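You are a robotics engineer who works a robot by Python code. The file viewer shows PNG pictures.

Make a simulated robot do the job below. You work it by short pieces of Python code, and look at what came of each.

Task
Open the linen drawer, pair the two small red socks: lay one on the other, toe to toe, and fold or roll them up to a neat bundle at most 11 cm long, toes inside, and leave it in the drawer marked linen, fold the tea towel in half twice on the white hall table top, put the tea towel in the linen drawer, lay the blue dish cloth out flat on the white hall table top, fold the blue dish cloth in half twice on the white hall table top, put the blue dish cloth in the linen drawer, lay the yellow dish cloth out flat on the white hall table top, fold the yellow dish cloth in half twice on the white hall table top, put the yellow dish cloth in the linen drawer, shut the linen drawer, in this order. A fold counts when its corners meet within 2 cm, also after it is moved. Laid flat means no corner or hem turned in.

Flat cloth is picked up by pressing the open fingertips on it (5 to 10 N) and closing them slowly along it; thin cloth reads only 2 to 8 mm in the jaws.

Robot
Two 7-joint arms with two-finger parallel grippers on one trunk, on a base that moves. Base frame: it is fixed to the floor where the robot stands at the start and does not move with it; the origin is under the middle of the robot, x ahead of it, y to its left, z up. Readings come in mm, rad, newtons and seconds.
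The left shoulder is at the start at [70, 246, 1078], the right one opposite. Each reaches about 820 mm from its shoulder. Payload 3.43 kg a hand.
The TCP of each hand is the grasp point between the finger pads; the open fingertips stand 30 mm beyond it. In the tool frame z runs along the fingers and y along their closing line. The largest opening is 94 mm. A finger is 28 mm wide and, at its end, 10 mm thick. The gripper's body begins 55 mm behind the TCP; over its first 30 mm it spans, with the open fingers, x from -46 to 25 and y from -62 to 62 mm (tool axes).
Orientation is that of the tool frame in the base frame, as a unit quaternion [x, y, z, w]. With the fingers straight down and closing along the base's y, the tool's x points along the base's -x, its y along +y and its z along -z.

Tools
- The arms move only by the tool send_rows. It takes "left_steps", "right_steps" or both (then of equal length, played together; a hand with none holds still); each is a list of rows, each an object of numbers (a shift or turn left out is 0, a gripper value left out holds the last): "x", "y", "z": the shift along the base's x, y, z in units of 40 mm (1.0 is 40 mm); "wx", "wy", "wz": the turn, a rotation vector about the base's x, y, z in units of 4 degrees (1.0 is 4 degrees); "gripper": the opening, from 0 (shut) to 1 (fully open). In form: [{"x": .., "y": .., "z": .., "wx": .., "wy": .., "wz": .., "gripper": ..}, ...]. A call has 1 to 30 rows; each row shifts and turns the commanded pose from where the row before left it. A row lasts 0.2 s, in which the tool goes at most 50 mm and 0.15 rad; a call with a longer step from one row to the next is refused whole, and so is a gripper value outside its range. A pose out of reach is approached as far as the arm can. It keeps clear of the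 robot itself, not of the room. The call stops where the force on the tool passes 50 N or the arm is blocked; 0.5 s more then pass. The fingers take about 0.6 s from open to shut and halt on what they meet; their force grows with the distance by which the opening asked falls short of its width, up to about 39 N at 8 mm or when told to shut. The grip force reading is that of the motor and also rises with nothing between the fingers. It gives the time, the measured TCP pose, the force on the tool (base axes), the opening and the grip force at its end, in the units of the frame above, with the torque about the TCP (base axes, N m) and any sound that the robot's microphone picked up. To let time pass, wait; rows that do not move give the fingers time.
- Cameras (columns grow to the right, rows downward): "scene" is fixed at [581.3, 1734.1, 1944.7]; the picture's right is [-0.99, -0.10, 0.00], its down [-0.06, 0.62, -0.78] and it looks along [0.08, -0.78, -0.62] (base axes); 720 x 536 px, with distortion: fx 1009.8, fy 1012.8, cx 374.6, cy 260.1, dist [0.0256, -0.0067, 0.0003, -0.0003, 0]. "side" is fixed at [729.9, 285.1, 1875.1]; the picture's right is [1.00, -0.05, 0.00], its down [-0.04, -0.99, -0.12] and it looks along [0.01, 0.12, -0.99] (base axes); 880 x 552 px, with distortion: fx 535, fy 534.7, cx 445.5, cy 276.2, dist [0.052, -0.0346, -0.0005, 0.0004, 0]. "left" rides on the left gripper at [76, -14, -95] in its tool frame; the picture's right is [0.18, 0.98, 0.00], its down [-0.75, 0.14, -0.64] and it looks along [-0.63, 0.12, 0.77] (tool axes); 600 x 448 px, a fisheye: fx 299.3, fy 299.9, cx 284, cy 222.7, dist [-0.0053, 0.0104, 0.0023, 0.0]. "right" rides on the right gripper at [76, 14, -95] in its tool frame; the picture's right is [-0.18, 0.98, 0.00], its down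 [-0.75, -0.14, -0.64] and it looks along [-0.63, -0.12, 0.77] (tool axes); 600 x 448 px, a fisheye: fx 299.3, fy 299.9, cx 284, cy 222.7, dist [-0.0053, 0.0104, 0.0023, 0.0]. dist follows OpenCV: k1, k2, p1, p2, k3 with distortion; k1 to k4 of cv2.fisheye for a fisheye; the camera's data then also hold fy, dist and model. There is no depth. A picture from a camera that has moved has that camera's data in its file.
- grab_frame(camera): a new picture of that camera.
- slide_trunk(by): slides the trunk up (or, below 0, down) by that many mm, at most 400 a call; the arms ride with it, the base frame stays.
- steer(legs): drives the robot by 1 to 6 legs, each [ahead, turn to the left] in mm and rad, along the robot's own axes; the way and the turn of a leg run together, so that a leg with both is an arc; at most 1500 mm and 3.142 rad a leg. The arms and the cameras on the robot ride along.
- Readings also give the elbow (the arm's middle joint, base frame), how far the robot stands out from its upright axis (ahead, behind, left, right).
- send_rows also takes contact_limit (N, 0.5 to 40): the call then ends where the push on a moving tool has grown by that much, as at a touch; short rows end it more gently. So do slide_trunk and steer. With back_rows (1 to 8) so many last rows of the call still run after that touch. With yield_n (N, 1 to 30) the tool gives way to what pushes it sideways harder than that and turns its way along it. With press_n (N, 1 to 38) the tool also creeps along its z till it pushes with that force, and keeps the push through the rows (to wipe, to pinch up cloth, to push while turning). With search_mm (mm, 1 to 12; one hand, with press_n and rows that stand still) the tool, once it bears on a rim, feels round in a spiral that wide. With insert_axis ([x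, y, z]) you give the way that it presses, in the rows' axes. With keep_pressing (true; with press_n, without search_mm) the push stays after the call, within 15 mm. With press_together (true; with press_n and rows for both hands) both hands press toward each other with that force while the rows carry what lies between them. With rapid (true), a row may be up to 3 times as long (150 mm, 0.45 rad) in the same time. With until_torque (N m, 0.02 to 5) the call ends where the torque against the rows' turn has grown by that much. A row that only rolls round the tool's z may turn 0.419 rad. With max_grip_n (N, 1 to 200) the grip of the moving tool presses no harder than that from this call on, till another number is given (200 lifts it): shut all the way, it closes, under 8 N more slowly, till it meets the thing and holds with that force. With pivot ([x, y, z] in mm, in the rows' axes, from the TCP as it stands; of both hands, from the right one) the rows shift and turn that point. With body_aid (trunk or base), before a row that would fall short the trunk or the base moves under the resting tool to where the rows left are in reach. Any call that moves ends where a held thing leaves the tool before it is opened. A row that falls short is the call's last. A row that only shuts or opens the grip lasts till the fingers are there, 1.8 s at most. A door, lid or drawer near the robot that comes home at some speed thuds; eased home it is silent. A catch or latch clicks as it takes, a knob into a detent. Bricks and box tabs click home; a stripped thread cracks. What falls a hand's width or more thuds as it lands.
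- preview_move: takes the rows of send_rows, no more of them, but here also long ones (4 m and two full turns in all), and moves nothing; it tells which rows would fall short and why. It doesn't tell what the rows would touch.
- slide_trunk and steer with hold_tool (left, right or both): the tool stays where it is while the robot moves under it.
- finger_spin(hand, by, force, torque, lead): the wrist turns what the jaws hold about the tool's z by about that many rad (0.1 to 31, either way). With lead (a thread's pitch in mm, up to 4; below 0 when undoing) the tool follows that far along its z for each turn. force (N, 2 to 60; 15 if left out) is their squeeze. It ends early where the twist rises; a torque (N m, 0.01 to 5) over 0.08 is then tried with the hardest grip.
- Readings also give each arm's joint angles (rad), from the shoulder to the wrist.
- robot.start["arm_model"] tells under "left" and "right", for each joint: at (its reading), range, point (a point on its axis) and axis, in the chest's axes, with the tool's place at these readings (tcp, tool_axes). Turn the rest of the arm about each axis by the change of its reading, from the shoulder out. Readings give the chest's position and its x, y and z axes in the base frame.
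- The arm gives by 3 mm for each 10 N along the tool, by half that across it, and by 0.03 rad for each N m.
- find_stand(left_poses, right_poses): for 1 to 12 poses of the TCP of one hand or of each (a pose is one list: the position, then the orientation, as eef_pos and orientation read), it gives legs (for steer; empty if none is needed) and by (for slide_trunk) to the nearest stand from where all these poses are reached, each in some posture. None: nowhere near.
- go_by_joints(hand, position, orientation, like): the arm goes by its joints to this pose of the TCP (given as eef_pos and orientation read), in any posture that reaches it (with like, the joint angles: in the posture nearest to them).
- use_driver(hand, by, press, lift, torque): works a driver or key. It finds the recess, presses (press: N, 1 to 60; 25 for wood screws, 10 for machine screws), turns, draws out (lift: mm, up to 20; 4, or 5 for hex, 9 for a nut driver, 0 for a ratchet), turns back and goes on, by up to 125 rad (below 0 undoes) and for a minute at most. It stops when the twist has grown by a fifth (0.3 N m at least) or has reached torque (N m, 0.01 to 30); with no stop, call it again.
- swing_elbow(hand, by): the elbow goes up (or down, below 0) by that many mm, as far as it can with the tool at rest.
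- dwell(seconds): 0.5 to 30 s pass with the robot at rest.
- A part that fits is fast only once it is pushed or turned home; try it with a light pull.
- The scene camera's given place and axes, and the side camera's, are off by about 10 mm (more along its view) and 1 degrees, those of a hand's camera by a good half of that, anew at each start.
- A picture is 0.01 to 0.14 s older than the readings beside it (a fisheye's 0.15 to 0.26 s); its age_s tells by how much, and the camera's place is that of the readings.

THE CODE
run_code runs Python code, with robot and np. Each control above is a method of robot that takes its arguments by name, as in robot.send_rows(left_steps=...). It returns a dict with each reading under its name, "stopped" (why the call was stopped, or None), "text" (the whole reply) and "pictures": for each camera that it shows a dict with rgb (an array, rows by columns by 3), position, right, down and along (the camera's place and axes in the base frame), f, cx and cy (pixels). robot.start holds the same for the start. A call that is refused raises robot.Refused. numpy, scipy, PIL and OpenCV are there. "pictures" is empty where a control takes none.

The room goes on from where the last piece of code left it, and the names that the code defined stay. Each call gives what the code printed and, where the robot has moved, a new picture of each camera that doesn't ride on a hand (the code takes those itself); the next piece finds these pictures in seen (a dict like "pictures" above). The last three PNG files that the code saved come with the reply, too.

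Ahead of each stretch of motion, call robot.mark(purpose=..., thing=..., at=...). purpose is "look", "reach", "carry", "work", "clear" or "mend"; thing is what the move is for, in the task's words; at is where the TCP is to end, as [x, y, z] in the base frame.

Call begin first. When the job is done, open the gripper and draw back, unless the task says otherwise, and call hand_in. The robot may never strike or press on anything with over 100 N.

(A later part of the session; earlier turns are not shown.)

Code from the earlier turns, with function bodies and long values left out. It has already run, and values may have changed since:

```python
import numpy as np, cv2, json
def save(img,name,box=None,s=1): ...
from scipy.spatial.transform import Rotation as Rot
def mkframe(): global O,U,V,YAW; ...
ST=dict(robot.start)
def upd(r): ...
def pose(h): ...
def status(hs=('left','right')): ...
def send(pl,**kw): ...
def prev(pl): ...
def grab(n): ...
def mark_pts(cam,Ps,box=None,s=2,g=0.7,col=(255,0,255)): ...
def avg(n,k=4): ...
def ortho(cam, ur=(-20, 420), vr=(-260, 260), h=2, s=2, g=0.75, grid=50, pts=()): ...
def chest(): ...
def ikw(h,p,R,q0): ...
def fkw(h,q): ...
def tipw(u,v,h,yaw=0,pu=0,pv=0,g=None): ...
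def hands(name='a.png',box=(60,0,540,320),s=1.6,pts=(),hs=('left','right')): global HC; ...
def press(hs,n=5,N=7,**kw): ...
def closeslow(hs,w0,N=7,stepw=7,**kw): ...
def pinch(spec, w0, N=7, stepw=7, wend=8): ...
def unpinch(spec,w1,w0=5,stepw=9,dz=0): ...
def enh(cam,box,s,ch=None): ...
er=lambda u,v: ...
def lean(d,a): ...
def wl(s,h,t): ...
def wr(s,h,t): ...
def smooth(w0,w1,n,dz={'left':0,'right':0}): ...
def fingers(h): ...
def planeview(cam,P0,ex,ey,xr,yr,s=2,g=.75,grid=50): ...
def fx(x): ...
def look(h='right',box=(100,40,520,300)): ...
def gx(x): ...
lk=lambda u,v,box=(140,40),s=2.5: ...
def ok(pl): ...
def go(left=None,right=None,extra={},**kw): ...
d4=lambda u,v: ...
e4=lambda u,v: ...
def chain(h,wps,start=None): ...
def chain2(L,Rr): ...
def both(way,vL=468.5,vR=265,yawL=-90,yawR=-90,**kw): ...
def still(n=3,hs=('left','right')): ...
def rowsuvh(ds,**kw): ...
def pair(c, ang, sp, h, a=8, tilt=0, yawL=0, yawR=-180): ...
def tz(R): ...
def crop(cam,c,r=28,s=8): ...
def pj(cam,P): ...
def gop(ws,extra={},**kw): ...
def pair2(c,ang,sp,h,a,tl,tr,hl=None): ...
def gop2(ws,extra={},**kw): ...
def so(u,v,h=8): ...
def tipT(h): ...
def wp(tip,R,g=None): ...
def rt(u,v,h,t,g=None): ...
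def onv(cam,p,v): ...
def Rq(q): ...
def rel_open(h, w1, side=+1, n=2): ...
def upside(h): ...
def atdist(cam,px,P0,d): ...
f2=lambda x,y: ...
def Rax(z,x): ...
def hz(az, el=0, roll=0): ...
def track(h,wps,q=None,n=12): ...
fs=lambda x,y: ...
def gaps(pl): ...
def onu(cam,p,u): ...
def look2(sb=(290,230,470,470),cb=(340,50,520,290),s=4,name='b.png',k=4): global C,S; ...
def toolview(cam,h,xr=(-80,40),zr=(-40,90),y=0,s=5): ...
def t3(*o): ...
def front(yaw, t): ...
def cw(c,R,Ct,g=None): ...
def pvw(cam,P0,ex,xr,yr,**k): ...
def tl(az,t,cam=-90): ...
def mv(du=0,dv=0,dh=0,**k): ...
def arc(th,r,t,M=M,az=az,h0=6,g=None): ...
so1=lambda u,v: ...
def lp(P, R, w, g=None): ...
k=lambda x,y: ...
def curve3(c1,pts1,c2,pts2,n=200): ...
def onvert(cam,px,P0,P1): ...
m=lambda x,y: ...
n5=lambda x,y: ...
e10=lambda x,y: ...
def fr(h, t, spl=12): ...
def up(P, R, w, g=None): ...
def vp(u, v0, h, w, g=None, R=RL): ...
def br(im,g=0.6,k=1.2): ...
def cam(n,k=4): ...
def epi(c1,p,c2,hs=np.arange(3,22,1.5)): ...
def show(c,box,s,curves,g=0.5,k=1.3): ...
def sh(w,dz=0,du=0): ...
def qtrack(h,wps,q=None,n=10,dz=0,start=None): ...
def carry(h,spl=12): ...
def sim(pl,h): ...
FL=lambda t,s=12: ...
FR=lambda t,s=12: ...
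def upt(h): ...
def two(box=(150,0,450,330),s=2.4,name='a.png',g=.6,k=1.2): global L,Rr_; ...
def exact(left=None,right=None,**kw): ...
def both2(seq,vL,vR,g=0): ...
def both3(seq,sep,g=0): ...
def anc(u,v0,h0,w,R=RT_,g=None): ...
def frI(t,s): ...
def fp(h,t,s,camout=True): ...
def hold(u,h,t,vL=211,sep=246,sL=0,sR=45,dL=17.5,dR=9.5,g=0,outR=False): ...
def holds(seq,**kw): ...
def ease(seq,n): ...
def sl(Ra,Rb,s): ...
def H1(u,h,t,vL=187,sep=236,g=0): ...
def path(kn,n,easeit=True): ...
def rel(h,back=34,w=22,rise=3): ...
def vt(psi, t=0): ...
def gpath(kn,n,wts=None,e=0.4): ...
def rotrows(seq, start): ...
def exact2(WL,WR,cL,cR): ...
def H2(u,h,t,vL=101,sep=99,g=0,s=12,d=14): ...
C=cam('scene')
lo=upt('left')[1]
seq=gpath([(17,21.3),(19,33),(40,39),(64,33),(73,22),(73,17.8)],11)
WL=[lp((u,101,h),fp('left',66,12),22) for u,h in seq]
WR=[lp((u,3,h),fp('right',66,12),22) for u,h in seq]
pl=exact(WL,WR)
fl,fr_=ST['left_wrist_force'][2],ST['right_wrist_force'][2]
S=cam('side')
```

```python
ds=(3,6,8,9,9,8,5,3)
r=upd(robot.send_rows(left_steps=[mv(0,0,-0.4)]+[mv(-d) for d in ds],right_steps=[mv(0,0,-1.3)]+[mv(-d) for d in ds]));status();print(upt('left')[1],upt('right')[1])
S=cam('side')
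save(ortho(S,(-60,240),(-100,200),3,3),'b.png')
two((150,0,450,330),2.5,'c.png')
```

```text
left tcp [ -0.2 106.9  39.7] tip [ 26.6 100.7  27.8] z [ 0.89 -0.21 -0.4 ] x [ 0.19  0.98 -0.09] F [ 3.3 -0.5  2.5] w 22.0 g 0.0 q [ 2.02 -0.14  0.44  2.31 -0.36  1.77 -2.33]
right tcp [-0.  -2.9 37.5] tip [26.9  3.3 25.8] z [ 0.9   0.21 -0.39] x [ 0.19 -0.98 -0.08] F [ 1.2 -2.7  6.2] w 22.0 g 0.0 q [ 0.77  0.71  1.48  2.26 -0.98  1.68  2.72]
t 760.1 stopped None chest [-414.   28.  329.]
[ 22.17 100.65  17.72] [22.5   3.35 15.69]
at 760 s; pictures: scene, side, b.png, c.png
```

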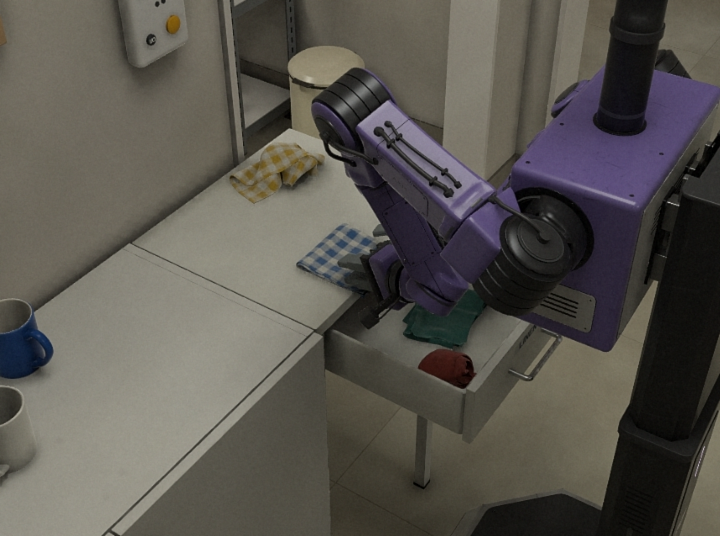

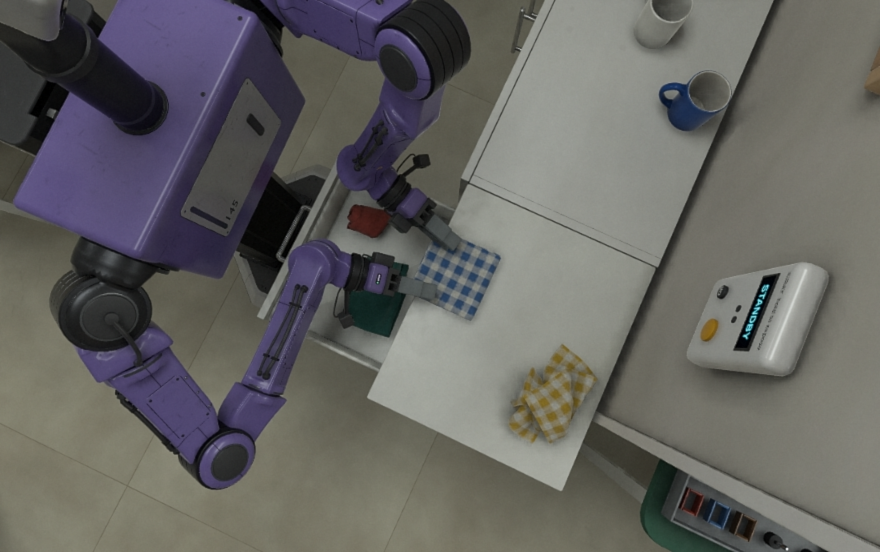

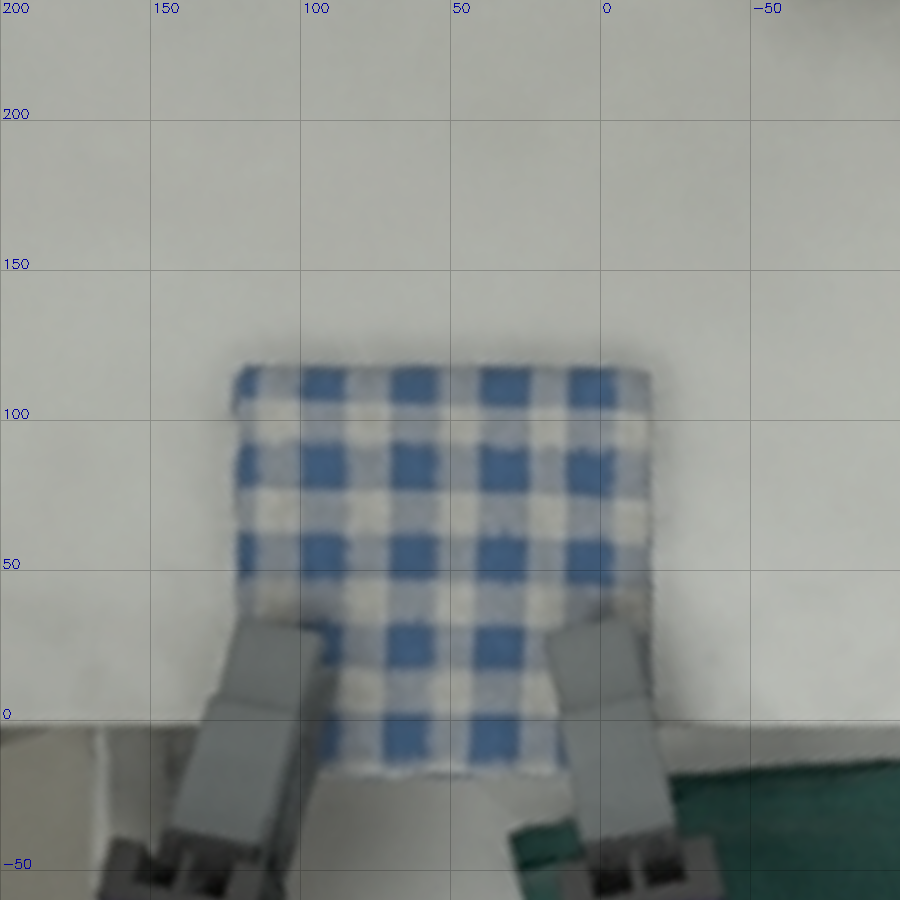

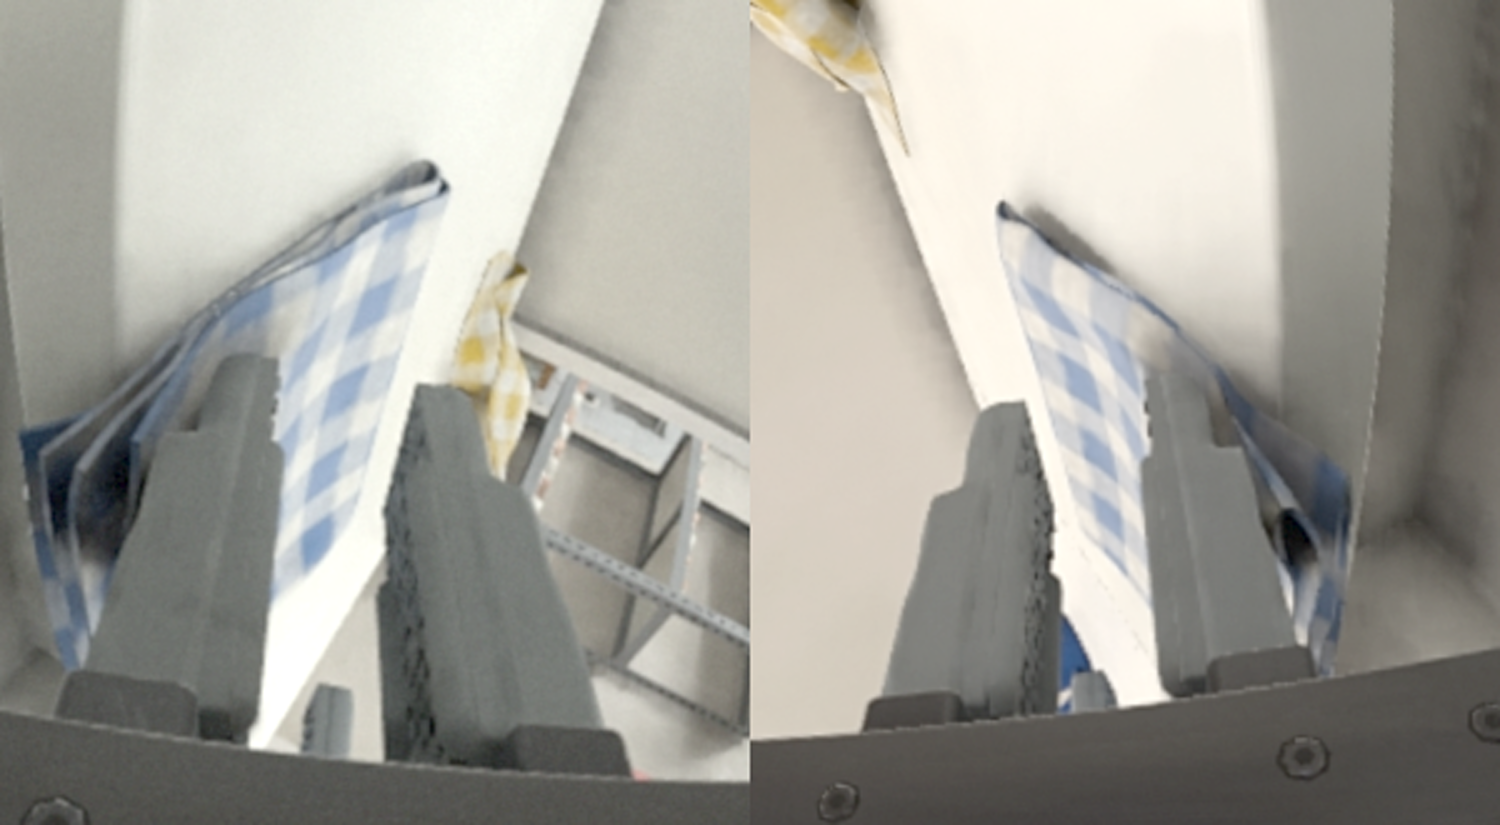

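```python
SL,SR=19,5
def H3(u,v,h,t,g=0,sep=99): # tips of both hands; v is the left one's
    a=np.radians(t);d=np.array([np.sin(a),-np.cos(a)])
    return wp((u-3*d[0],v,h-3*d[1]),fp('left',t,SL),g),wp((u,v-sep,h),fp('right',t,SR),g)
kn=[(26.7,100.7,27,66,12,22),(24,101,40,66,12,26),(0,101,50,68,13.5,34),(-28,101,38,72,16,42),(-37,101,18,75,18.5,42),(-33,101,6,76,19,42)]
seq=gpath(kn,13,(1,1,1,2.6,2,0))
WL=[wp(s[:3],fp('left',s[3],s[4]),s[5]) for s in seq];WR=[wp((s[0]+2.5*(s[4]-12)/7,s[1]-98.5,s[2]),fp('right',s[3],24-s[4]),s[5]) for s in seq]
pl=exact(WL,WR);print(ok(pl),gaps(pl))
tr1=[(-4.5,101,5.5,76),(-4,101,16,72),(12,101,44,51),(22,101,78,27),(0,101,100,8)]
tr2=[(-35,80,100,4),(-40,0,70,8),(-28,-30,25,18),(-20,-30,-12,26),(-50,-30,-36,28),(-88,-30,-68,28),(-114,-30,-97,28)]
W=[H3(*s) for s in tr1+tr2]
print(chain2([WL[5],WL[-1]]+[a for a,b in W],[WR[5],WR[-1]]+[b for a,b in W]))
W=[H3(*s) for s in tr1]+[H3(s[0],s[1],s[2]-45,s[3]) for s in tr2]
print(chain2([WL[5],WL[-1]]+[a for a,b in W],[WR[5],WR[-1]]+[b for a,b in W]))
for h,i in (('left',0),('right',1)):
    for q in qtrack(h,[(WL,WR)[i][-1]]+[w[i] for w in W]): print(h,q)
```

```text
True [93. 93. 93. 93. 93. 94. 94. 95. 95. 96. 96. 96. 97.]
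left hand would fall short: row 10 (row 10: the arm would meet the robot's body; short by 55.0 mm and 0.175 rad; the last pose is in reach with the trunk moved by 50.0 mm; with body_aid the robot looks for a place from which the rows are in reach)
left hand would fall short: row 9 (row 9: the arm would meet the robot's body; short by 29.0 mm and 0.017 rad; another posture of the arm reaches the last pose; with body_aid the robot looks for a place from which the rows are in reach)
left (array([ 1.67, -0.05,  0.35,  2.29, -1.08,  2.36, -2.84]), 0.0)
left (array([ 1.69,  0.03,  0.37,  2.25, -1.01,  2.19, -2.77]), 0.0)
left (array([ 1.79,  0.03,  0.39,  2.32, -0.87,  2.07, -2.65]), 0.0)
left (array([ 2.18,  0.18,  0.48,  2.44, -0.27,  1.24, -2.26]), 0.0)
left (array([ 2.56,  0.14,  0.45,  2.33,  0.4 ,  0.27, -2.02]), 0.0)
left (array([ 2.65,  0.1 ,  0.42,  2.19,  0.12, -0.36, -1.26]), 0.0)
left (array([ 2.47,  0.16,  0.52,  2.22, -0.49, -0.29, -0.7 ]), 0.0)
left (array([ 2.34, -0.06,  0.67,  2.11, -1.24, -0.22,  0.17]), 0.0)
left (array([ 1.71,  0.23,  1.01,  2.04, -1.94, -0.96,  0.7 ]), 0.0)
left (array([ 1.44,  0.28,  1.08,  2.  , -2.22, -1.16,  0.76]), 0.0)
left (array([ 1.33,  0.27,  1.05,  2.02, -2.36, -1.26,  0.86]), 0.0)
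left (array([ 1.25,  0.22,  0.97,  2.02, -2.46, -1.32,  0.99]), 0.0)
left (array([ 1.2 ,  0.16,  0.9 ,  1.98, -2.54, -1.34,  1.09]), 0.0)
right (array([ 0.32,  0.6 ,  1.6 ,  2.16, -1.56,  1.81,  2.58]), 0.0)
right (array([ 0.38,  0.6 ,  1.62,  2.13, -1.47,  1.76,  2.61]), 0.0)
right (array([ 0.35,  0.6 ,  1.69,  2.2 , -1.37,  1.76,  2.53]), 0.0)
right (array([ 0.48,  0.56,  1.9 ,  2.33, -0.86,  1.98,  2.2 ]), 0.0)
right (array([ 0.96,  0.57,  1.92,  2.23, -0.07,  2.15,  2.24]), 0.0)
right (array([1.29, 0.59, 1.8 , 2.1 , 0.6 , 2.02, 2.38]), 0.0)
right (array([1.26, 0.7 , 1.69, 2.19, 0.66, 1.88, 2.48]), 0.0)
right (array([1.18, 1.02, 1.64, 2.36, 0.6 , 1.71, 2.43]), 0.0)
right (array([0.98, 1.14, 1.63, 2.4 , 0.32, 1.52, 2.5 ]), 0.0)
right (array([0.71, 1.11, 1.72, 2.35, 0.01, 1.45, 2.56]), 0.0)
right (array([ 0.49,  1.11,  1.79,  2.38, -0.2 ,  1.44,  2.6 ]), 0.0)
right (array([ 0.28,  1.09,  1.83,  2.36, -0.37,  1.4 ,  2.65]), 0.0)
right (array([ 0.12,  1.06,  1.87,  2.31, -0.49,  1.35,  2.69]), 0.0)
at 760 s; pictures: scene, side
```

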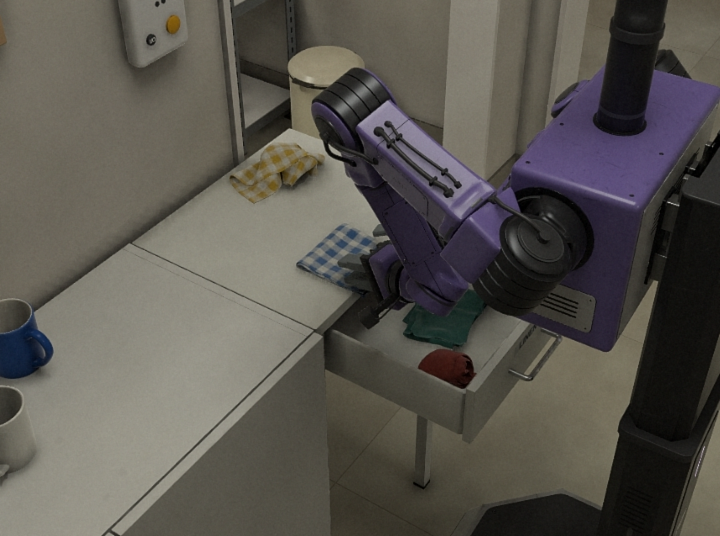

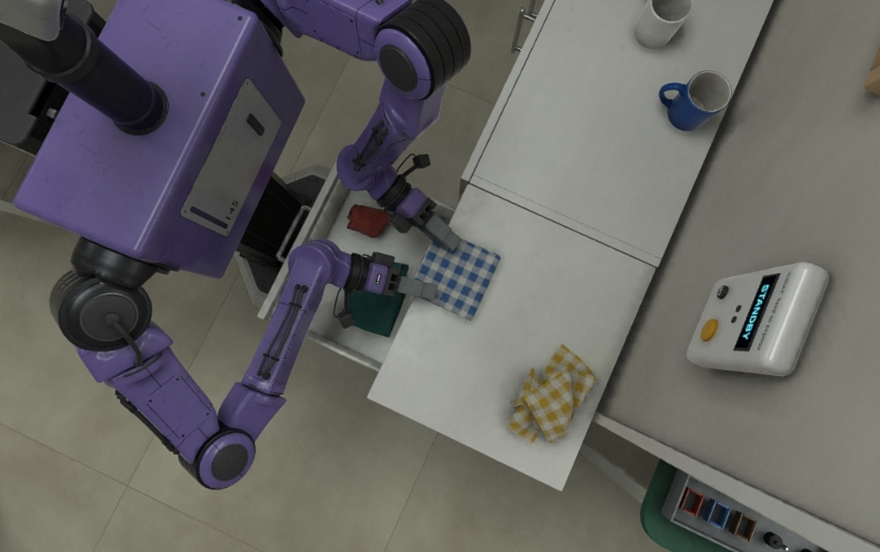

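```python
def tryseq(kn,n=24,pre=True,dz=0):
    seq=gpath(kn,n,(1,1,1,2.6),e=0)
    W=[H3(*s) for s in seq]
    A=([WL[5],WL[-1]] if pre else [])+[a for a,b in W];Bq=([WR[5],WR[-1]] if pre else [])+[b for a,b in W]
    t=chain2(A,Bq)
    import re
    rows=[int(x) for x in re.findall(r'row (\d+):',t)]
    print(t[:420],[np.round(seq[r-3]) for r in rows if r>=3]);print()
lo=lambda L_,dz:[(s[0],s[1],s[2]-dz,s[3]) for s in L_]
tryseq(tr1+lo(tr2,45))
tryseq(tr1+tr2)
tr2b=[(-10,70,130,0),(-20,0,120,0),(-25,-30,60,8),(-20,-30,-12,24),(-50,-30,-36,28),(-88,-30,-68,28),(-114,-30,-97,28)]
tryseq(tr1+tr2b)
tryseq(tr1+lo(tr2b,45))
```

```text
left hand would fall short: row 16 (row 16: the arm would meet the robot's body; short by 16.0 mm and 0.017 rad; another posture of the arm reaches the last pose; with body_aid the robot looks for a place from which the rows are in reach) [array([-40.,  10.,  31.,   7.])]

left hand would fall short: row 17 (row 17: the arm would meet the robot's body; short by 14.0 mm and 0.035 rad; the last pose is in reach with the trunk moved by 50.0 mm; with body_aid the robot looks for a place from which the rows are in reach) [array([-38., -12.,  59.,  10.])]

left hand would fall short: row 18 (row 18: the arm would meet the robot's body; short by 25.0 mm and 0.07 rad; the last pose is in reach with the trunk moved by 50.0 mm; with body_aid the robot looks for a place from which the rows are in reach) [array([-25., -30.,  53.,   9.])]

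left hand would fall short: row 16 (row 16: the arm would meet the robot's body; short by 9.0 mm and 0.017 rad; another posture of the arm reaches the last pose; with body_aid the robot looks for a place from which the rows are in reach) [array([-23., -18.,  55.,   2.])]
at 760 s; pictures: scene, side
```

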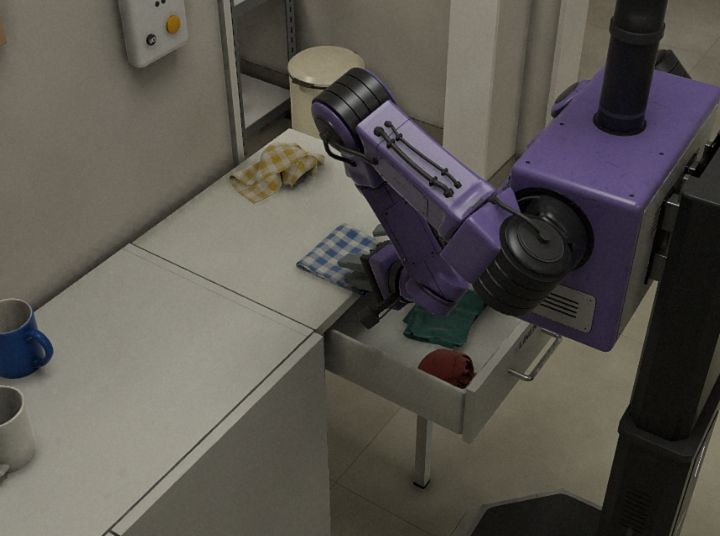

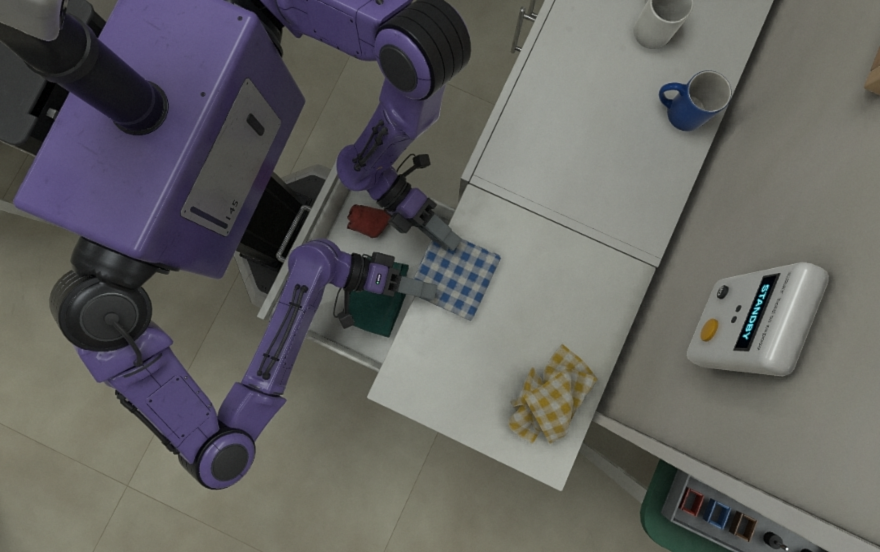

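```python
sh=lambda L_,du,dz=0,dv=0:[(s[0]+du,s[1]+dv,s[2]-dz,s[3]) for s in L_]
for du,dz in ((40,0),(60,0),(80,0),(40,40),(60,40)):
    print('back',du,'up',dz);tryseq(tr1+sh(tr2,du,dz))
def P7(w): return list(map(float,w[0]))+list(map(float,Rot.from_matrix(w[1]).as_quat()))
W=[H3(*s) for s in tr2]
print(robot.find_stand(left_poses=[P7(a) for a,b in W],right_poses=[P7(b) for a,b in W])['text'][:300])
```

```text
back 40 up 0
left hand would fall short: row 16 (row 16: the arm would meet the robot's body; short by 19.0 mm and 0.035 rad; the last pose is in reach with the trunk moved by 50.0 mm; with body_aid the robot looks for a place from which the rows are in reach) [array([ 0., -2., 69.,  8.])]

back 60 up 0
left hand would fall short: row 16 (row 16: the arm would meet the robot's body; short by 6.0 mm and 0.0 rad; the last pose is in reach with the trunk moved by 50.0 mm; with body_aid the robot looks for a place from which the rows are in reach) [array([20.,  1., 71.,  8.])]

back 80 up 0
left hand would fall short: row 17 (row 17: the arm would meet the robot's body; short by 19.0 mm and 0.035 rad; the last pose is in reach with the trunk moved by -200.0 mm; with body_aid the robot looks for a place from which the rows are in reach) [array([ 41., -10.,  61.,  10.])]

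back 40 up 40
left hand would fall short: row 15 (row 15: the arm would meet the robot's body; short by 7.0 mm and 0.0 rad; another posture of the arm reaches the last pose; with body_aid the robot looks for a place from which the rows are in reach) [array([ 1., 27., 41.,  6.])]

back 60 up 40
left hand would fall short: row 16 (row 16: the arm would meet the robot's body; short by 17.0 mm and 0.017 rad; another posture of the arm reaches the last pose; with body_aid the robot looks for a place from which the rows are in reach) [array([20.,  7., 34.,  7.])]

legs: [[0.0, -1.571], [75.0, 0.0], [0.0, 1.571]]
by: 0.0
at 760 s; pictures: scene, side
```

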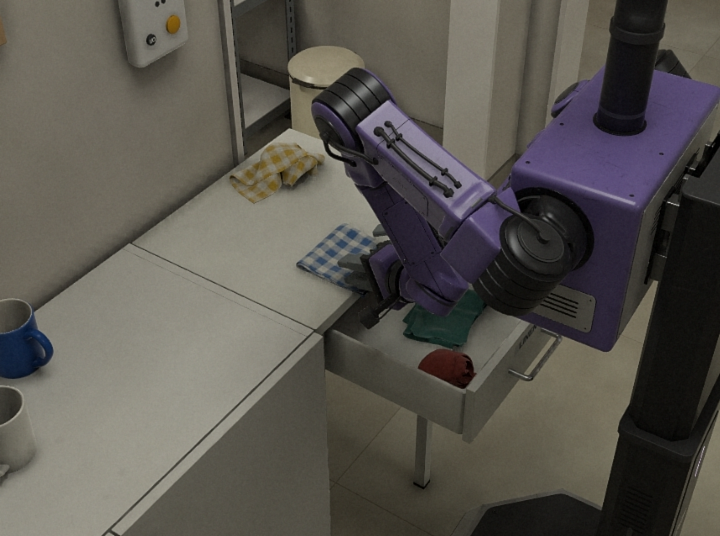

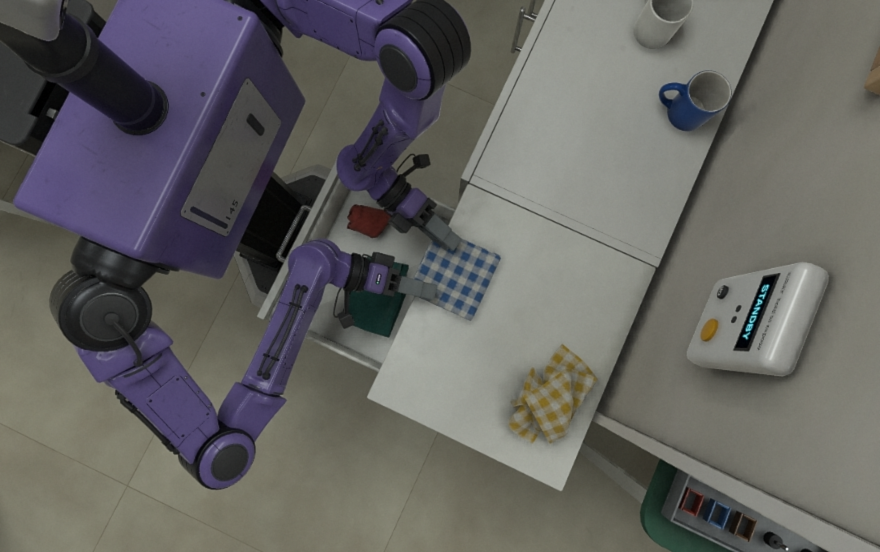

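```python
tail=[(-28,-30,25,18),(-20,-30,-12,26),(-50,-30,-36,28),(-88,-30,-68,28),(-114,-30,-97,28)]
for name,mid in (('t-10',[(-10,101,130,-10),(-30,30,110,-10),(-35,-30,70,0)]),
                 ('h180',[(-10,101,180,0),(-30,30,160,0),(-35,-30,90,0)]),
                 ('t-20',[(-10,101,130,-20),(-30,30,110,-15),(-35,-30,70,0)]),
                 ('h230',[(-10,101,230,0),(-30,30,200,0),(-35,-30,90,0)])):
    for dz in (0,45):
        print(name,dz);tryseq(tr1+mid+sh(tail,0,dz),n=27)
```

```text
t-10 0
left hand would fall short: row 20 (row 20: the arm would meet the robot's body; short by 13.0 mm and 0.087 rad; the last pose is in reach with the trunk moved by 50.0 mm; with body_aid the robot looks for a place from which the rows are in reach) [array([-34., -30.,  59.,   4.])]

t-10 45
left hand would fall short: row 20 (row 20: the arm would meet the robot's body; short by 23.0 mm and 0.07 rad; another posture of the arm reaches the last pose; with body_aid the robot looks for a place from which the rows are in reach) [array([-33., -30.,  36.,   7.])]

h180 0
left hand would fall short: row 21 (row 21: the arm would meet the robot's body; short by 9.0 mm and 0.052 rad; the last pose is in reach with the trunk moved by 50.0 mm; with body_aid the robot looks for a place from which the rows are in reach) [array([-33., -30.,  58.,   7.])]

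h180 45
left hand would fall short: row 21 (row 21: the arm would meet the robot's body; short by 27.0 mm and 0.087 rad; another posture of the arm reaches the last pose; with body_aid the robot looks for a place from which the rows are in reach) [array([-32., -30.,  28.,   8.])]

t-20 0
left hand would fall short: row 20 (row 20: the arm would meet the robot's body; short by 5.0 mm and 0.035 rad; the last pose is in reach with the trunk moved by 50.0 mm; with body_aid the robot looks for a place from which the rows are in reach) [array([-35., -30.,  65.,   2.])]

t-20 45
left hand would fall short: row 19 (row 19: the arm would meet the robot's body; short by 8.0 mm and 0.035 rad; another posture of the arm reaches the last pose; with body_aid the robot looks for a place from which the rows are in reach) [array([-35., -30.,  66.,   1.])]

h230 0
left hand would fall short: row 22 (row 22: the arm would meet the robot's body; short by 20.0 mm and 0.105 rad; the last pose is in reach with the trunk moved by 50.0 mm; with body_aid the robot looks for a place from which the rows are in reach) [array([-32., -30.,  54.,   8.])]

h230 45
left hand would fall short: row 21 (row 21: the arm would meet the robot's body; short by 7.0 mm and 0.017 rad; another posture of the arm reaches the last pose; with body_aid the robot looks for a place from which the rows are in reach) [array([-34., -30.,  51.,   4.])]
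at 760 s; pictures: scene, side
```

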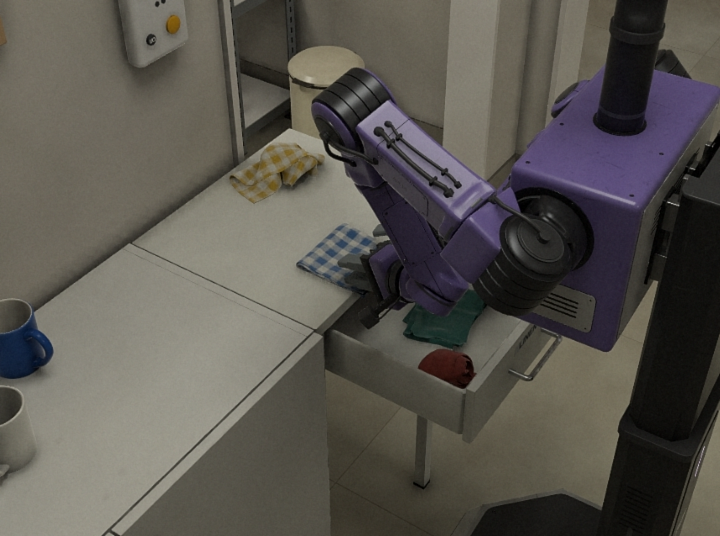

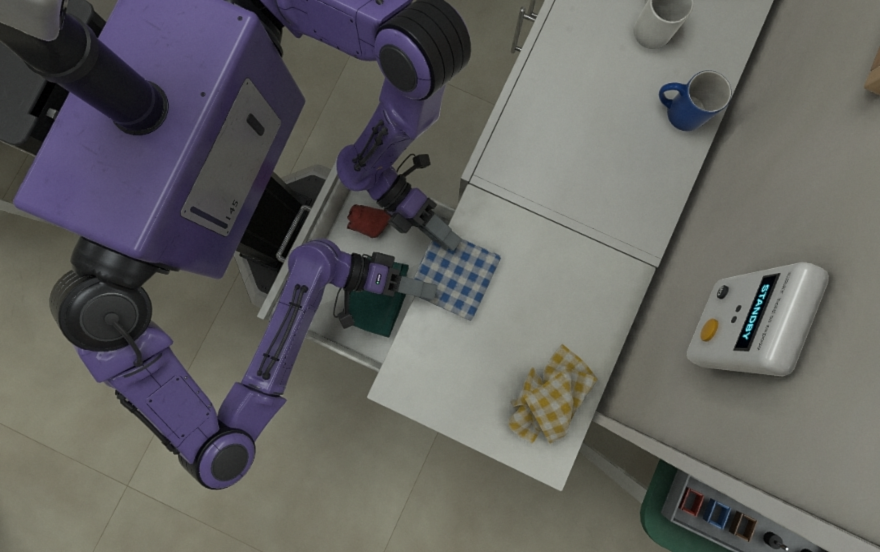

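```python
for s in [(-35,-30,70,4),(-28,-30,25,18),(-20,-30,-12,26),(-50,-30,-36,28),(-88,-30,-68,28),(-114,-30,-97,28)]:
    out=[]
    for dz in (0,45):
        a,b=H3(s[0],s[1],s[2]-dz,s[3])
        for kw in (dict(left_poses=[P7(a)]),dict(right_poses=[P7(b)])):
            out.append(robot.find_stand(**kw)['text'].replace('\n',' ')[:60])
    print(s,out)
SL0,SR0=SL,SR
for SL,SR in ((12,12),(6,18),(0,24),(30,0),(40,0)):
    print('splay',SL,SR);tryseq(tr1+sh(tr2,0,45),n=24)
SL,SR=SL0,SR0
```

```text
(-35, -30, 70, 4) ['legs: [] by: 0.0', 'legs: [] by: 0.0', 'legs: [] by: 0.0', 'legs: [] by: 0.0']
(-28, -30, 25, 18) ['legs: [] by: 0.0', 'legs: [] by: 0.0', 'legs: [] by: 0.0', 'legs: [] by: 0.0']
(-20, -30, -12, 26) ['legs: [] by: -100.0', 'legs: [] by: 0.0', 'legs: [] by: -100.0', 'legs: [] by: 0.0']
(-50, -30, -36, 28) ['legs: [[0.0, -1.571], [75.0, 0.0], [0.0, 1.571]] by: 0.0', 'legs: [] by: 0.0', 'legs: [[0.0, -1.571], [75.0, 0.0], [0.0, 1.571]] by: 0.0', 'legs: [] by: 0.0']
(-88, -30, -68, 28) ['legs: [[0.0, -1.571], [75.0, 0.0], [0.0, 1.571]] by: 0.0', 'legs: [] by: 0.0', 'legs: [] by: 0.0', 'legs: [] by: 0.0']
(-114, -30, -97, 28) ['legs: [[0.0, -1.571], [75.0, 0.0], [0.0, 1.571]] by: 0.0', 'legs: [] by: 0.0', 'legs: [] by: 0.0', 'legs: [] by: 0.0']
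splay 12 12
left hand would fall short: row 9, 10, 11, 12, 13, 14, 15, 16, 17 (row 9: joint 7 at its end (1 is at the shoulder); short by 3.0 mm and 0.052 rad; another posture of the arm reaches the last pose; with body_aid the robot looks for a place from which the rows are in reach) [array([ 17., 101.,  88.,  19.])]

splay 6 18
left hand would fall short: row 9, 10, 11, 12, 13, 14, 15, 16, 17, 19 (row 9: joint 7 at its end (1 is at the shoulder); short by 6.0 mm and 0.07 rad; the last pose is in reach with the trunk moved by 50.0 mm; with body_aid the robot looks for a place from which the rows are in reach) [array([ 17., 101.,  88.,  19.])]

splay 0 24
left hand would fall short: row 9, 10, 11, 12, 13, 14, 15, 16, 17, 18 (row 9: joint 7 at its end (1 is at the shoulder); short by 8.0 mm and 0.087 rad; the last pose is in reach with the trunk moved by 50.0 mm; with body_aid the robot looks for a place from which the rows are in reach) [array([ 17., 101.,  88.,  19.])]

splay 30 0
every row is in reach []

splay 40 0
every row is in reach []
at 760 s; pictures: scene, side
```

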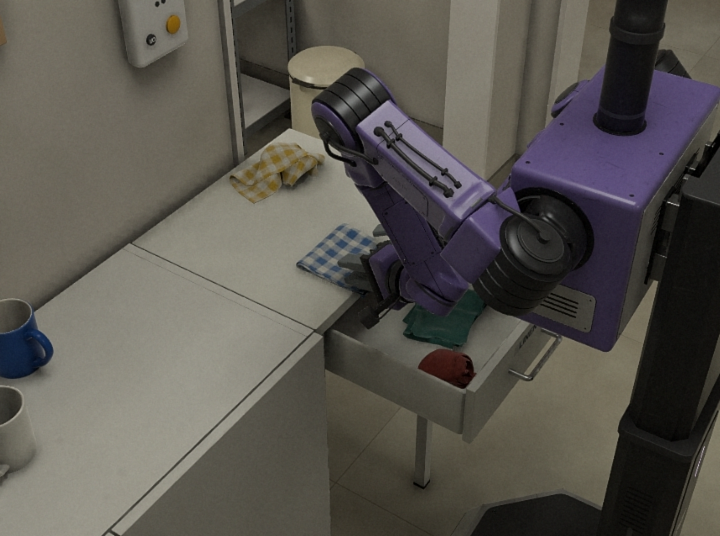

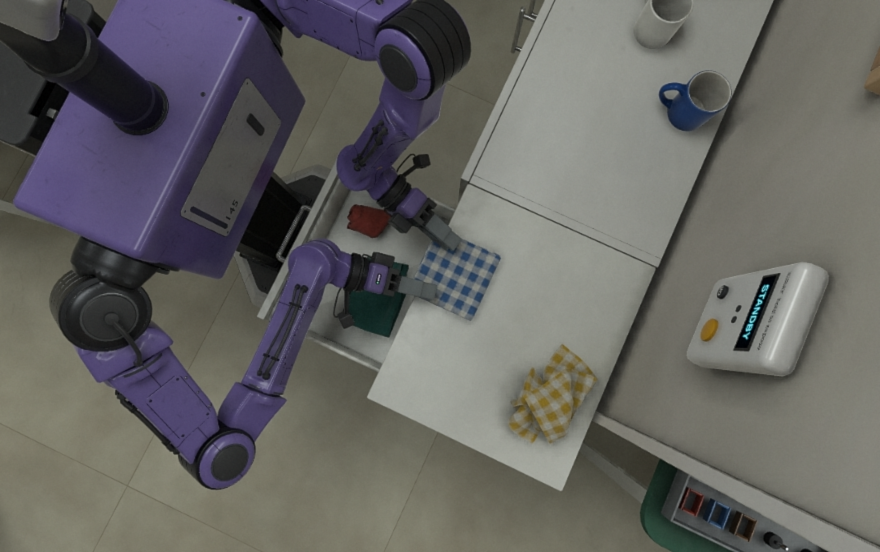

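```python
def H3(u,v,h,t,g=0,sep=99): # u,h: right tip; v: left tip
    a=np.radians(t);d=np.array([np.sin(a),-np.cos(a)]);b=14*(np.sin(np.radians(SL))-np.sin(np.radians(SR)))
    return wp((u-b*d[0],v,h-b*d[1]),fp('left',t,SL),g),wp((u,v-sep,h),fp('right',t,SR),g)
tr1=[(-4,101,5.5,73),(-3.5,101,16,70),(12,101,44,51),(22,101,78,27),(0,101,100,8)]
for SL,SR in ((30,3),(34,3),(30,7)):
    a,b=H3(-30,101,6,73);WL=[None]*5+[wp((0,101,50),fp('left',68,16)),a];WR=[None]*5+[wp((0,2,50),fp('right',68,10)),b]
    for dz in (0,25):
        print('splay',SL,SR,dz);tryseq(tr1+sh(tr2,0,dz),n=27)
```

```text
splay 30 3 0
every row is in reach []

splay 30 3 25
every row is in reach []

splay 34 3 0
every row is in reach []

splay 34 3 25
every row is in reach []

splay 30 7 0
every row is in reach []

splay 30 7 25
every row is in reach []
at 760 s; pictures: scene, side
```

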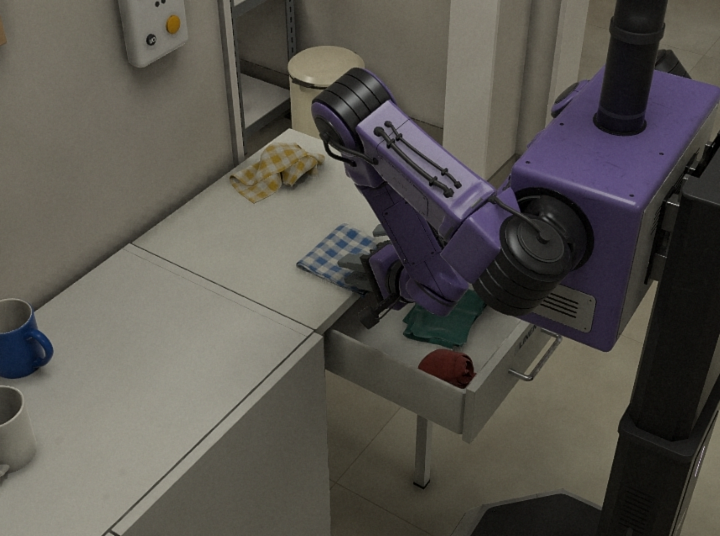

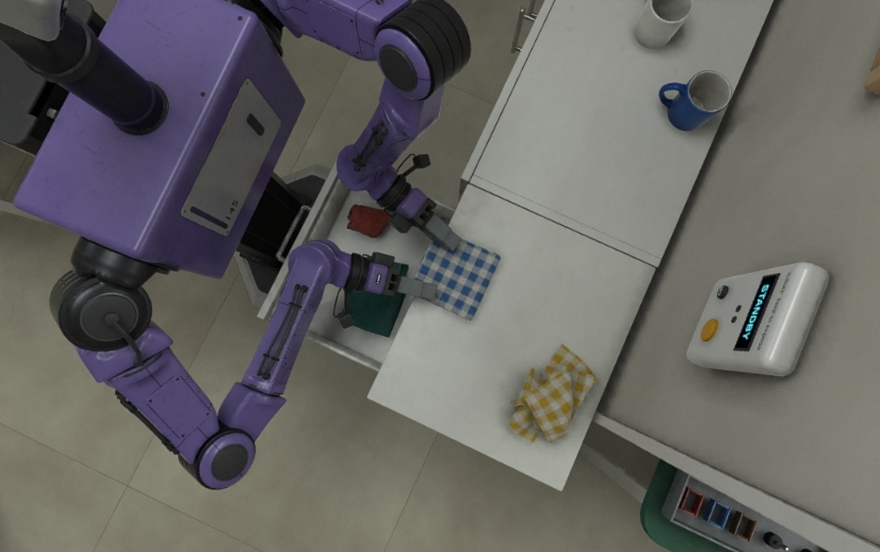

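```python
SL,SR=30,4
kn=[(26.7,100.7,27,66,0,22),(25,101,41,66,0.03,26),(0,101,53,67,0.3,34),(-29,101,42,70,0.7,42),(-39,101.5,20,72,0.95,42),(-35,101.5,7,73,1,42)]
seq=gpath(kn,13,(1,1,1,2.6,30,0))
WL=[wp(s[:3],fp('left',s[3],12+18*s[4]),s[5]) for s in seq];WR=[wp((s[0]+5*s[4],s[1]-98.5,s[2]),fp('right',s[3],12-8*s[4]),s[5]) for s in seq]
cL=lp((22,101,16.9),fp('left',66,12),22);cR=lp((22,3,14.5),fp('right',66,12),22)
pl=exact2(WL,WR,cL,cR);print(gaps(pl))
if ok(pl):
    robot.mark(purpose='reach',thing='blue dish cloth',at=list(map(float,WL[-1][0])))
    r=send(pl)
status();print(upt('left'),upt('right'))
S=cam('side')
save(ortho(S,(-160,140),(-100,260),3,3),'b.png')
two((150,0,450,330),2.5,'c.png')
```

```text
[ 92.  92.  93.  94.  95.  96.  97.  98. 100. 100. 101. 101. 102.]
left tcp [-59.8 116.   14.8] tip [-34.9 101.1   7.1] z [ 0.83 -0.5  -0.26] x [ 0.47  0.87 -0.15] F [ 2.2  0.8 -0.4] w 42.8 g 0.0 q [ 1.79 -0.16  0.2   2.32 -1.1   2.2  -2.52]
right tcp [-58.6   0.6  15.6] tip [-30.    2.7   6.8] z [ 0.95  0.07 -0.29] x [ 0.07 -1.   -0.02] F [-0.3 -3.3  4.2] w 42.8 g 0.0 q [ 0.61  0.57  1.36  2.19 -1.48  2.08  2.55]
t 763.2 stopped None chest [-413.   28.  329.]
(array([-28.55, 101.17,  27.55]), array([-41.21, 101.06, -13.34])) (array([-23.75,   2.65,  27.31]), array([-36.23,   2.8 , -13.62]))
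at 763 s; pictures: scene, side, b.png, c.png
```

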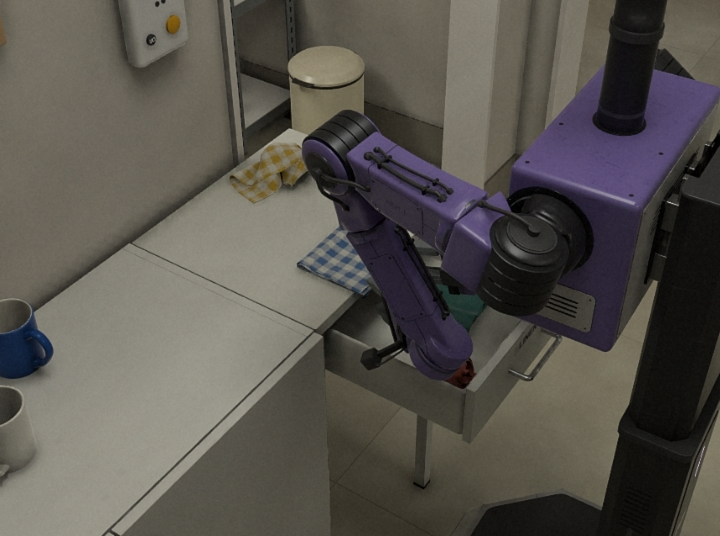

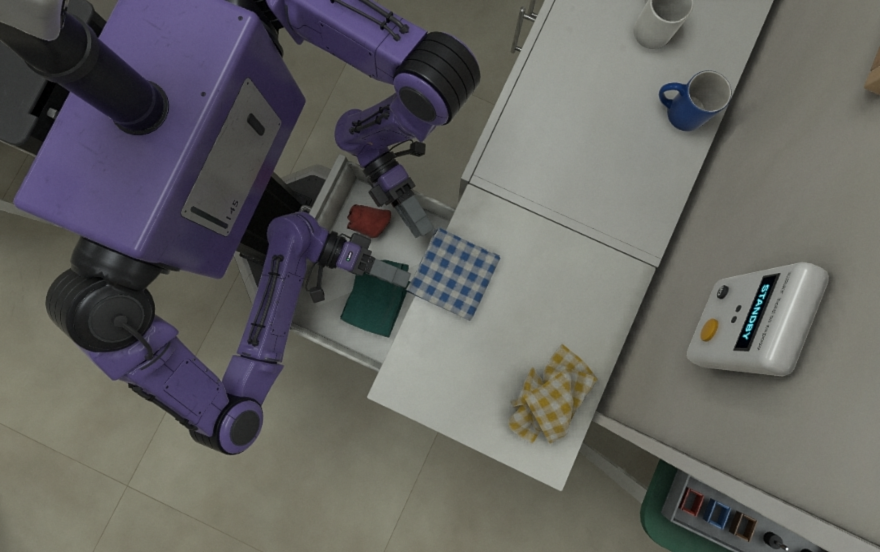

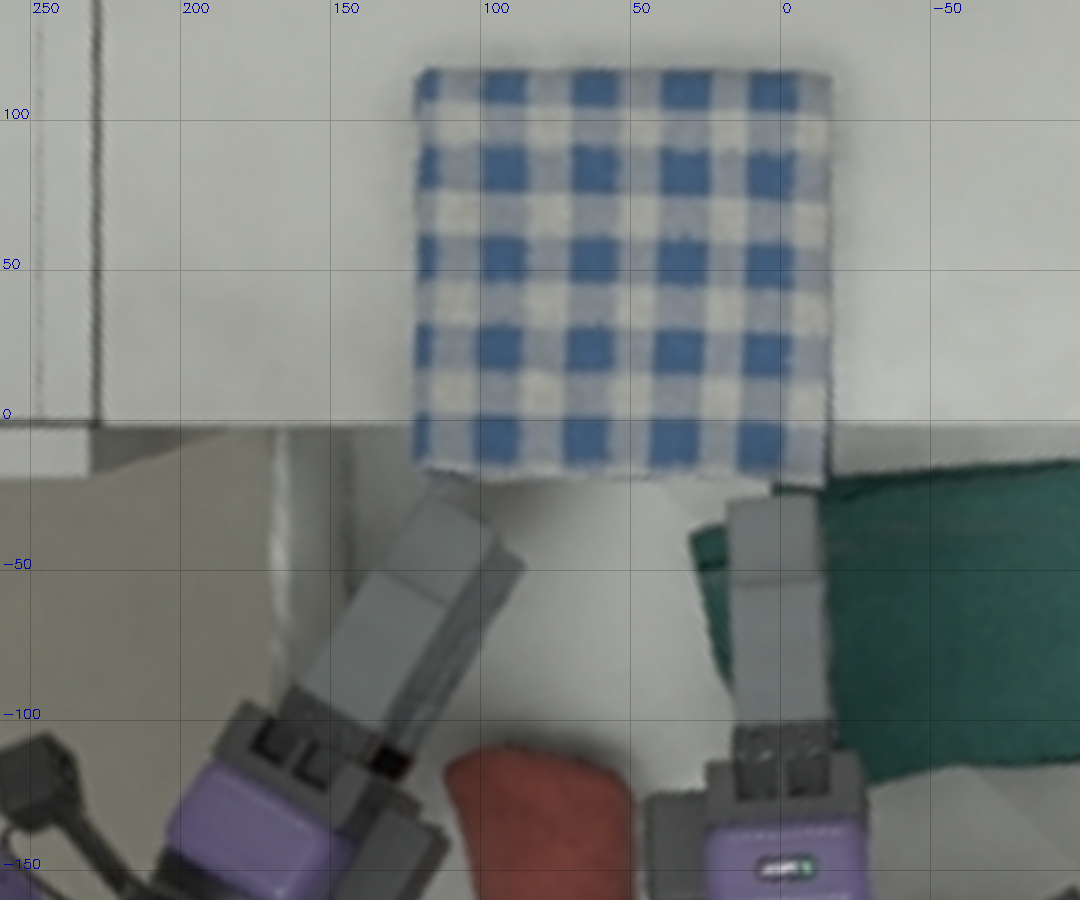

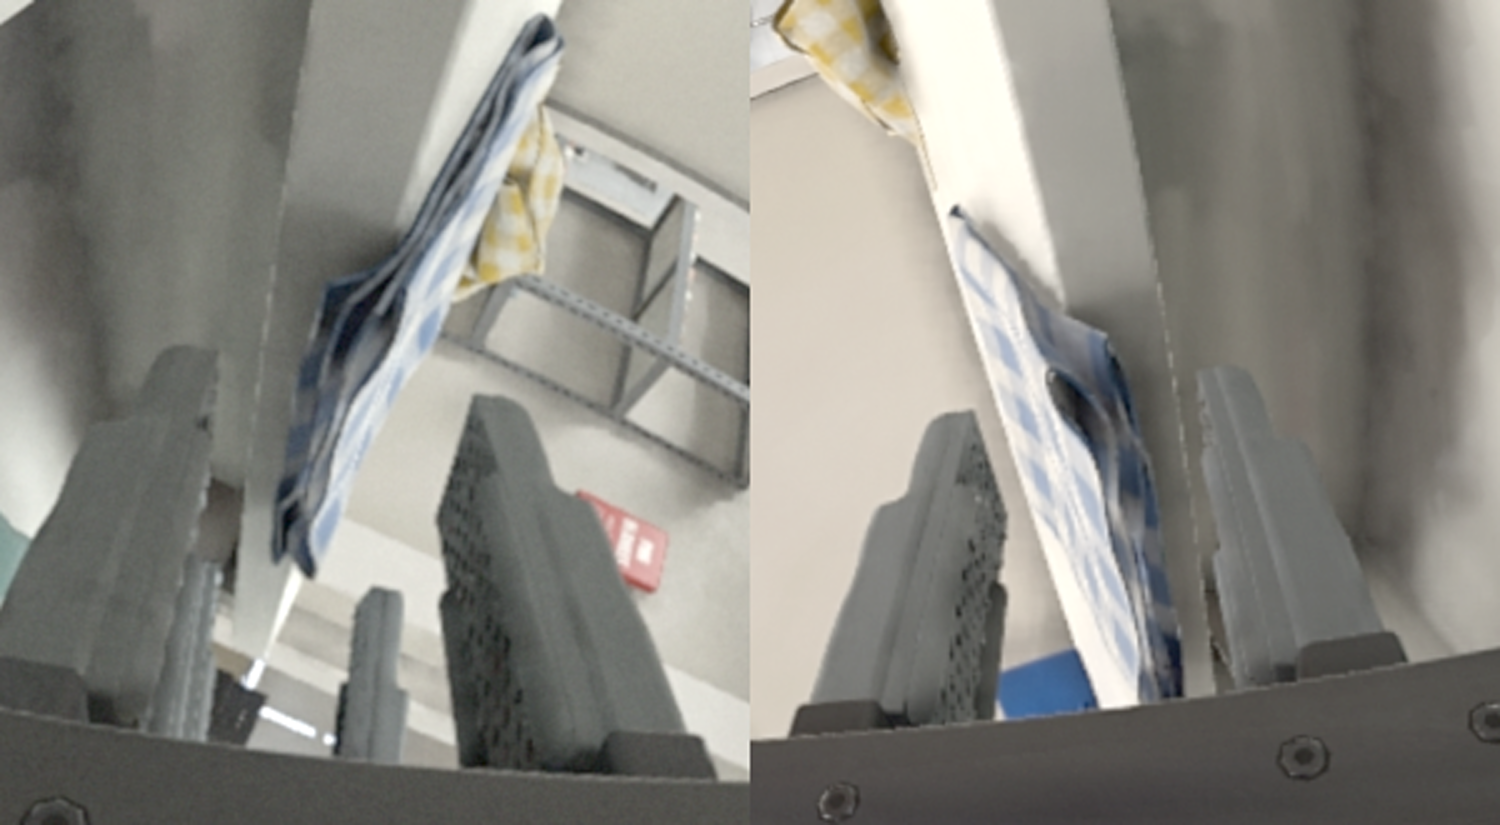

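```python
seq=[(-23,6.5,42),(-14,6,41),(-7.5,5.5,37),(-5,5.2,30),(-4.2,5.2,23),(-4,5.3,16),(-4,5.5,9),(-3.9,5.7,3),(-3.8,5.8,0),(-3.8,5.8,0)]
W=[H3(u,101.5,h,73,g) for u,h,g in seq]
pl=exact([a for a,b in W],[b for a,b in W])
if ok(pl):
    robot.mark(purpose='reach',thing='blue dish cloth',at=list(map(float,W[-1][0][0])))
    r=send(pl)
cL,cR=W[-1]
status()
S=cam('side')
save(ortho(S,(-160,140),(-100,260),3,3),'b.png')
two((150,0,450,330),2.5,'c.png')
```

```text
left tcp [-34.2 116.9  15.5] tip [ -9.4 101.9   8. ] z [ 0.83 -0.5  -0.25] x [ 0.48  0.86 -0.15] F [ 2.  -0.1  2.6] w 4.0 g 39.5 q [ 1.83 -0.14  0.19  2.28 -1.05  2.08 -2.42]
right tcp [-32.7   0.5  15.4] tip [-4.   2.6  6.6] z [ 0.95  0.07 -0.29] x [ 0.07 -1.   -0.02] F [-0. -3.  4.] w 10.4 g 36.5 q [ 0.67  0.57  1.38  2.15 -1.37  2.01  2.61]
t 766.3 stopped None chest [-414.   28.  329.]
at 766 s; pictures: scene, side, b.png, c.png
```

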